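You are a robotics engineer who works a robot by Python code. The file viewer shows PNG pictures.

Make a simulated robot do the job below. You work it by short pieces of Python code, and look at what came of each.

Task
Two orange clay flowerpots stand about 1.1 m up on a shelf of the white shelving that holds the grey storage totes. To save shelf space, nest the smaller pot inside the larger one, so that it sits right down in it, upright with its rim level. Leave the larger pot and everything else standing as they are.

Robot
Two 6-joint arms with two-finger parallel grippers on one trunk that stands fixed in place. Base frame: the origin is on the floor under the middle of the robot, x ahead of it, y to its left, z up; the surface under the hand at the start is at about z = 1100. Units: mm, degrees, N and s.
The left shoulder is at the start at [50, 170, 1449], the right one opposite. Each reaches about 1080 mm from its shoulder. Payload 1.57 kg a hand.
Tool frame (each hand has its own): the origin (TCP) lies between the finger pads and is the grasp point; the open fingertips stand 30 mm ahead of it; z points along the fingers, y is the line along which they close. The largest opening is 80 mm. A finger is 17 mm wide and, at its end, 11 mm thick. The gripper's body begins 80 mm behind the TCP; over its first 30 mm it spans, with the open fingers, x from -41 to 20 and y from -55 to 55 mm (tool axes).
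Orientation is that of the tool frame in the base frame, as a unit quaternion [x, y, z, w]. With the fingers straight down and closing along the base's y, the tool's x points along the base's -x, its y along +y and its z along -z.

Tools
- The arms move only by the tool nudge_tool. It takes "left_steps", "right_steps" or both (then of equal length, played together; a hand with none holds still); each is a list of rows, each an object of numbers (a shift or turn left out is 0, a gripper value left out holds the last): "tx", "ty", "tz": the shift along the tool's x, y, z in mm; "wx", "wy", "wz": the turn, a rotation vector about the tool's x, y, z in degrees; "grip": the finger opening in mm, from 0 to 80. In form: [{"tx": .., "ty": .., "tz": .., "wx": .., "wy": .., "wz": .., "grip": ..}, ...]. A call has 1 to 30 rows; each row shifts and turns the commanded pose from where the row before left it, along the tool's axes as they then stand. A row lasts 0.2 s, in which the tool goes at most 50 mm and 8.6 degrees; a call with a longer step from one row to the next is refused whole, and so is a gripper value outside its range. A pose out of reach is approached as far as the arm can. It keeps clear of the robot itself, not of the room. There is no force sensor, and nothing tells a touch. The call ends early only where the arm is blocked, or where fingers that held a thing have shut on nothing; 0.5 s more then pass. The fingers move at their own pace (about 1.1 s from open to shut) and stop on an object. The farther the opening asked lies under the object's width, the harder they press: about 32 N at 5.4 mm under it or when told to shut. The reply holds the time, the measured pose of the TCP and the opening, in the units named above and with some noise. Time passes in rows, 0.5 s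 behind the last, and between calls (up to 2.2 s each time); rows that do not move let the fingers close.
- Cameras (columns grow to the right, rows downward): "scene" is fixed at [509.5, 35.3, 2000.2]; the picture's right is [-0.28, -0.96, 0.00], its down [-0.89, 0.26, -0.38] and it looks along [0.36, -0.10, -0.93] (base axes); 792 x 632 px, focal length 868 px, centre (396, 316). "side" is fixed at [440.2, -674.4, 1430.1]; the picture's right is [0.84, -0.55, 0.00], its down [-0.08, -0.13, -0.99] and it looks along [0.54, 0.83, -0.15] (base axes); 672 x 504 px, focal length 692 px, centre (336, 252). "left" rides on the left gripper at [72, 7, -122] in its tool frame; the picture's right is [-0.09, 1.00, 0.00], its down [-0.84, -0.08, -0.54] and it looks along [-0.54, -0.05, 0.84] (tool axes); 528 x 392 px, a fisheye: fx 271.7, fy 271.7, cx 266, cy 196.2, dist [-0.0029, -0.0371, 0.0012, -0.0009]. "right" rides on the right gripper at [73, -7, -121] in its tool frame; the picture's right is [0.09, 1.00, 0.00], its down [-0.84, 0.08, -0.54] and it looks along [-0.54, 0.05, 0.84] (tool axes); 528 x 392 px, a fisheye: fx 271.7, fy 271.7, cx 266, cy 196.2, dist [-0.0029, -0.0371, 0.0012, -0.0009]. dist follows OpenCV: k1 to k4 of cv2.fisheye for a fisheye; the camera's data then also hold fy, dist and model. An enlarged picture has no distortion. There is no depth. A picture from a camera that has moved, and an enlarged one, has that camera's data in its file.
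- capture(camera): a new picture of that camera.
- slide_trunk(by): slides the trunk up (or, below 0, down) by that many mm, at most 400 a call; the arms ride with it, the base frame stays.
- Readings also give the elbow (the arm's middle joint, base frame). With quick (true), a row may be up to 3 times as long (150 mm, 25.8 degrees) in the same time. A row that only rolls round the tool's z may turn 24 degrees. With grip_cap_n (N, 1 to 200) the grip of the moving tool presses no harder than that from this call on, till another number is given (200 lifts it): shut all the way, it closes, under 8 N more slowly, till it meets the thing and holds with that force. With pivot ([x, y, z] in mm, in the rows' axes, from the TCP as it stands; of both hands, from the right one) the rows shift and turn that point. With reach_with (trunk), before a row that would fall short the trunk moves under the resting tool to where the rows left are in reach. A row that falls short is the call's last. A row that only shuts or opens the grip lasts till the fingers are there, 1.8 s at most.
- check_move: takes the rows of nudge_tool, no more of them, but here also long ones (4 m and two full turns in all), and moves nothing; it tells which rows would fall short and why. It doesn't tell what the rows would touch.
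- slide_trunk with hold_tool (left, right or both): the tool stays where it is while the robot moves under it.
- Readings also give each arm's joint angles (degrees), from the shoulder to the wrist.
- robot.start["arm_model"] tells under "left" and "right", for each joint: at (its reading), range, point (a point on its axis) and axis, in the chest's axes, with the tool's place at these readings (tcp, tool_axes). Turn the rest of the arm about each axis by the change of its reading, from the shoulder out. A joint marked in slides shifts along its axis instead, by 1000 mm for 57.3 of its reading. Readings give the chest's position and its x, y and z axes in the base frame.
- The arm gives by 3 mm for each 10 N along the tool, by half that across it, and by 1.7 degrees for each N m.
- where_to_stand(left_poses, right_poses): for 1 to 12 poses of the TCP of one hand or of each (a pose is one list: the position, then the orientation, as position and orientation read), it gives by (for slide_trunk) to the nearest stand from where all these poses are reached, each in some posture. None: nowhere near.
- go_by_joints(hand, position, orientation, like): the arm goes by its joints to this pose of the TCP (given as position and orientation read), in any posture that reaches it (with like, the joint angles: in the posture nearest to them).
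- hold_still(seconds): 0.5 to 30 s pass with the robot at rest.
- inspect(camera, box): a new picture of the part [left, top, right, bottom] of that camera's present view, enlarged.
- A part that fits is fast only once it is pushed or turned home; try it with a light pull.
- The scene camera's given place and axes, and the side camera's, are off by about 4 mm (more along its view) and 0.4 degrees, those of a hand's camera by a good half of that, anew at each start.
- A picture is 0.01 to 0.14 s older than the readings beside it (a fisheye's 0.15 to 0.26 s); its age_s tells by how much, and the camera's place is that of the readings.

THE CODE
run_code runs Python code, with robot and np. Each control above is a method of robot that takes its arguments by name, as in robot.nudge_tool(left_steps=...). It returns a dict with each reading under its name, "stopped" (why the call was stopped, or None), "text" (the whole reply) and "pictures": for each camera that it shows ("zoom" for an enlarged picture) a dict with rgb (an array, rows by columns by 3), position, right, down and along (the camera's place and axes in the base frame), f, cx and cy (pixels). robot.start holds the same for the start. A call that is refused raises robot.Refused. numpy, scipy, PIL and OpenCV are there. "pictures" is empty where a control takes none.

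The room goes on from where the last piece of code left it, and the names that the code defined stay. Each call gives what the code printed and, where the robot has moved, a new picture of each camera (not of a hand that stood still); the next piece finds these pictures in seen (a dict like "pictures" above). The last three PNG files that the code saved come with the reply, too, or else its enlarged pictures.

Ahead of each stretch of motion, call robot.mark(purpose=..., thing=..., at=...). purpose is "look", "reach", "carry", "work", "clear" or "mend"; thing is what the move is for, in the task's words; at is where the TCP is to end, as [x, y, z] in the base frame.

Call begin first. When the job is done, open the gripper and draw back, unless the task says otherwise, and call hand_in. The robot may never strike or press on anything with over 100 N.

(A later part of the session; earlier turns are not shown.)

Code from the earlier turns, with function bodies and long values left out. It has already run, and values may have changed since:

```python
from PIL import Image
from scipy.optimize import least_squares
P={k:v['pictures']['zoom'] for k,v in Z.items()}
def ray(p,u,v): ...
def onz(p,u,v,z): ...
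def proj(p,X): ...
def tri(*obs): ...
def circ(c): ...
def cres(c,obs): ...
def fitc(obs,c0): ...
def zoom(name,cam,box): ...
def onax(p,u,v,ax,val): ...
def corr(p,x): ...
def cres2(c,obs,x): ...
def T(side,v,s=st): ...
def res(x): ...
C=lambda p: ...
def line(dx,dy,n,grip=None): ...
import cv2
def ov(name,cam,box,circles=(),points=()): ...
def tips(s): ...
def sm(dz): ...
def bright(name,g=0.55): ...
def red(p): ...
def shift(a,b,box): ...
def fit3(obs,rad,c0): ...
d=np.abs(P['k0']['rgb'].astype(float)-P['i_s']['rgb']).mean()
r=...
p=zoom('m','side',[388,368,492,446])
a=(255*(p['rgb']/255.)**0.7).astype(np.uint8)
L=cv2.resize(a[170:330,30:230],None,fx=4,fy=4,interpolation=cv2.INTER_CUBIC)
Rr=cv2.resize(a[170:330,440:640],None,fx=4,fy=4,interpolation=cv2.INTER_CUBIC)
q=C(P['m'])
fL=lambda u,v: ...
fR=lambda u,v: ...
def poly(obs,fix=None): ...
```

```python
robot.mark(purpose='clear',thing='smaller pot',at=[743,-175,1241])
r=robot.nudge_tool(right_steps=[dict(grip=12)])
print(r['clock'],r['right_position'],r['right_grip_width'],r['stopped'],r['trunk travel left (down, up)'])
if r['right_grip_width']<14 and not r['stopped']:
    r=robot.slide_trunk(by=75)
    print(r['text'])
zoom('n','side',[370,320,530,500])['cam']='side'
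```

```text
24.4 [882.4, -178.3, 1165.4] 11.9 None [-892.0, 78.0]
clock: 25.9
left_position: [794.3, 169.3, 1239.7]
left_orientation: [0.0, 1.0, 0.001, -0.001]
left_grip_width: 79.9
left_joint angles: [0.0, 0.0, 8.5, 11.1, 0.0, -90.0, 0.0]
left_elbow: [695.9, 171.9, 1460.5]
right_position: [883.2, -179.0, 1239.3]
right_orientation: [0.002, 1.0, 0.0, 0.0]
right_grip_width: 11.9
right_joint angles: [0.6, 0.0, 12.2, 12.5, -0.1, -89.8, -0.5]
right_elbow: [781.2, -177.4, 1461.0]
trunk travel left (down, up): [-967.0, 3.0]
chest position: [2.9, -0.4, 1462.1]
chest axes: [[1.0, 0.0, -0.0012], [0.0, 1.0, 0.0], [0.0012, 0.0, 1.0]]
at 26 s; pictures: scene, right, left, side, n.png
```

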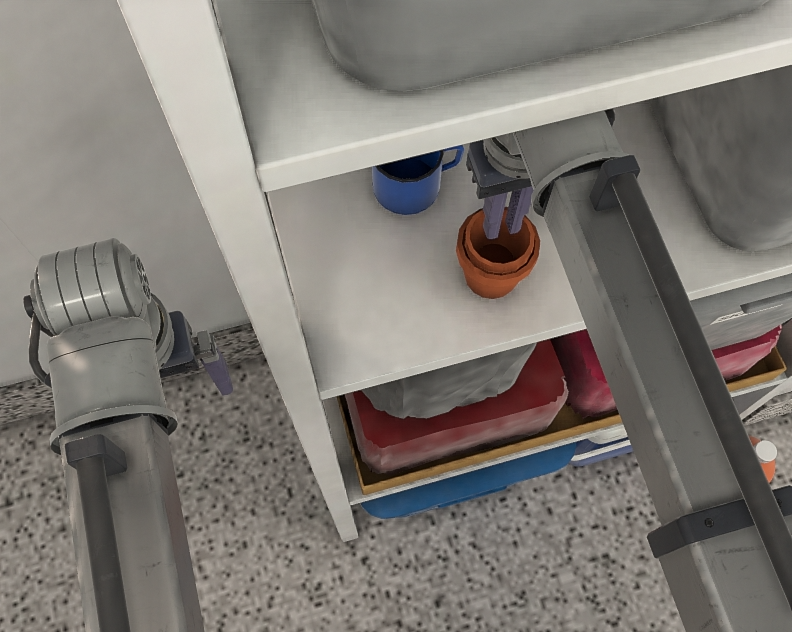

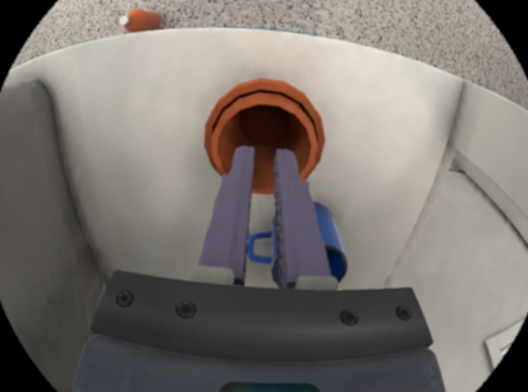

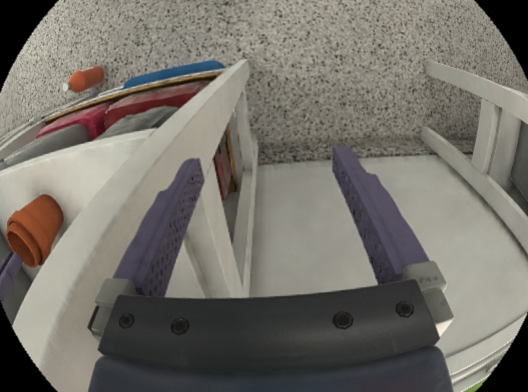

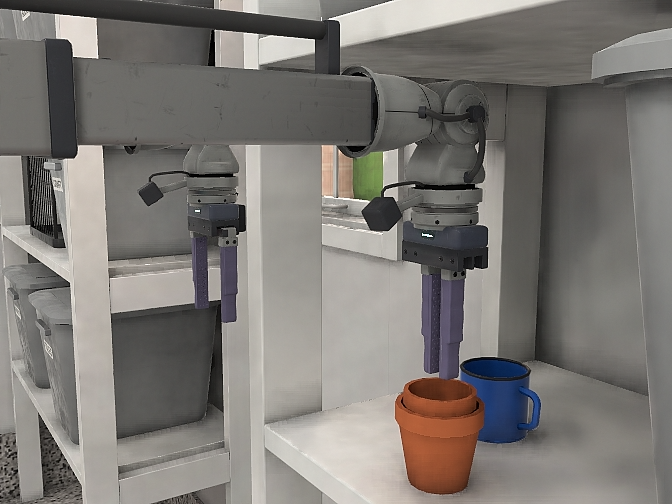

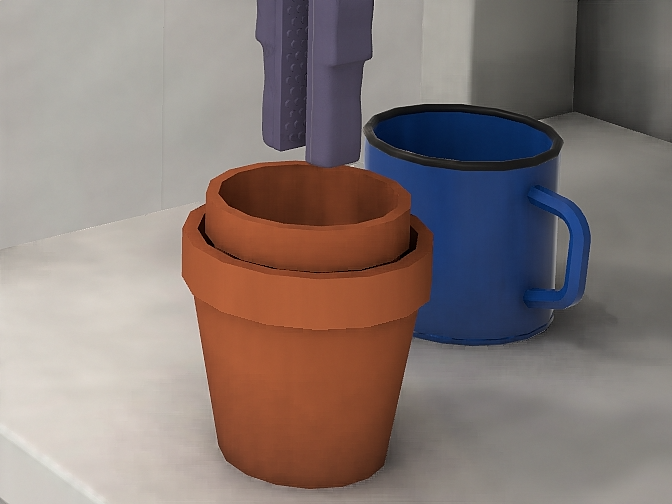

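```python
robot.mark(purpose='clear',thing='smaller pot',at=[753,-179,1239])
r=robot.nudge_tool(right_steps=line(-130,0,7,grip=80),grip_cap_n=200)
print(r['text'])
zoom('o','side',[388,368,492,446])['cam']='side'
ov('o_r','right',[170,150,350,310],[(882.4,-179.8,1193.1,36),(882.4,-179.8,1179.8,43.6)])
```

```text
clock: 28.3
left_position: [793.3, 170.4, 1241.2]
left_orientation: [0.0, 1.0, 0.001, -0.001]
left_grip_width: 79.9
left_joint angles: [0.0, 0.0, 8.5, 11.1, 0.0, -90.0, 0.0]
left_elbow: [693.8, 168.7, 1461.2]
right_position: [752.2, -179.5, 1240.4]
right_orientation: [0.0, 1.0, -0.001, 0.0]
right_grip_width: 80.0
right_joint angles: [0.8, 0.0, 8.5, 8.7, -0.1, -90.0, -0.6]
right_elbow: [652.1, -176.7, 1460.9]
right joints allow a turn about the tool's z of: [170.0, -170.0]
trunk travel left (down, up): [-967.0, 3.0]
chest position: [2.4, -0.4, 1462.6]
chest axes: [[1.0, 0.0, -0.0009], [0.0, 1.0, 0.0], [0.0009, 0.0, 1.0]]
o_r [ 679.  -188.4 1361.1] [ 0.5393  0.0472 -0.8408]
at 28 s; pictures: scene, right, side, o.png, o_r.png
```

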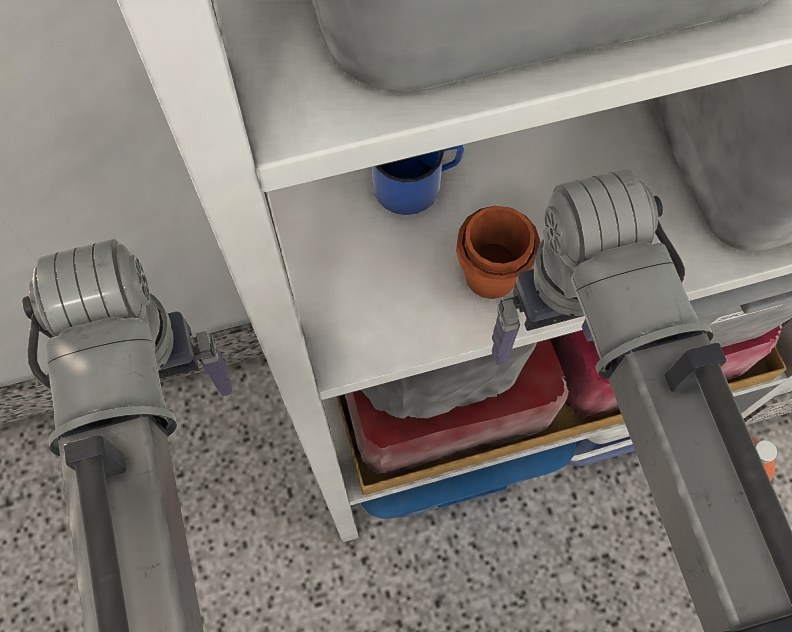

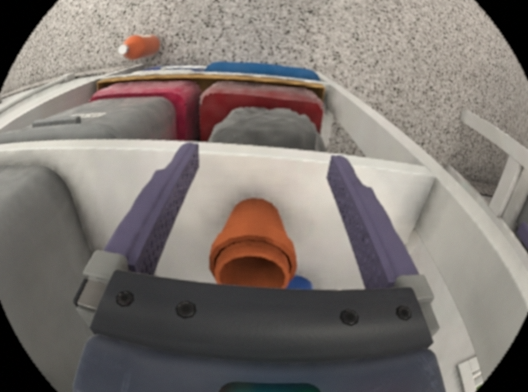

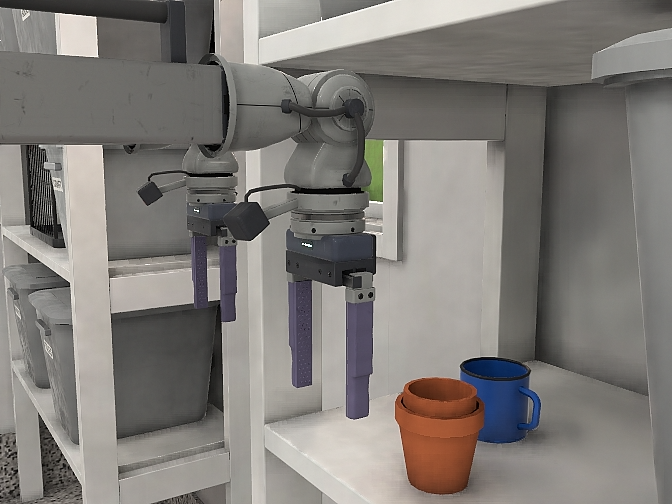

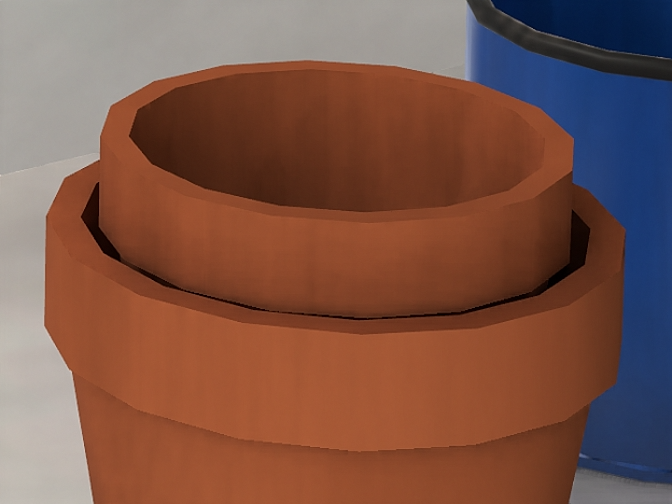

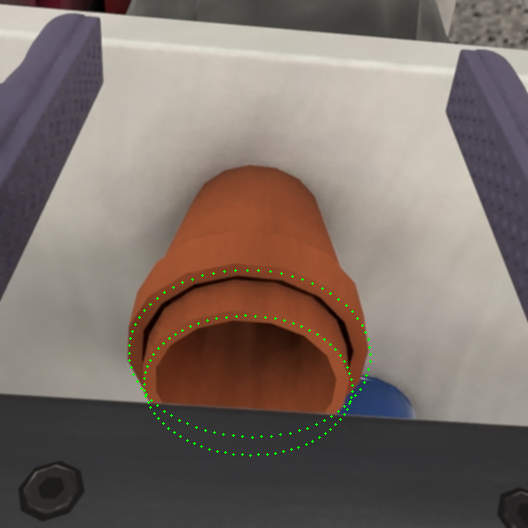

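Request:
hand_in()

```text
Handed in.
```

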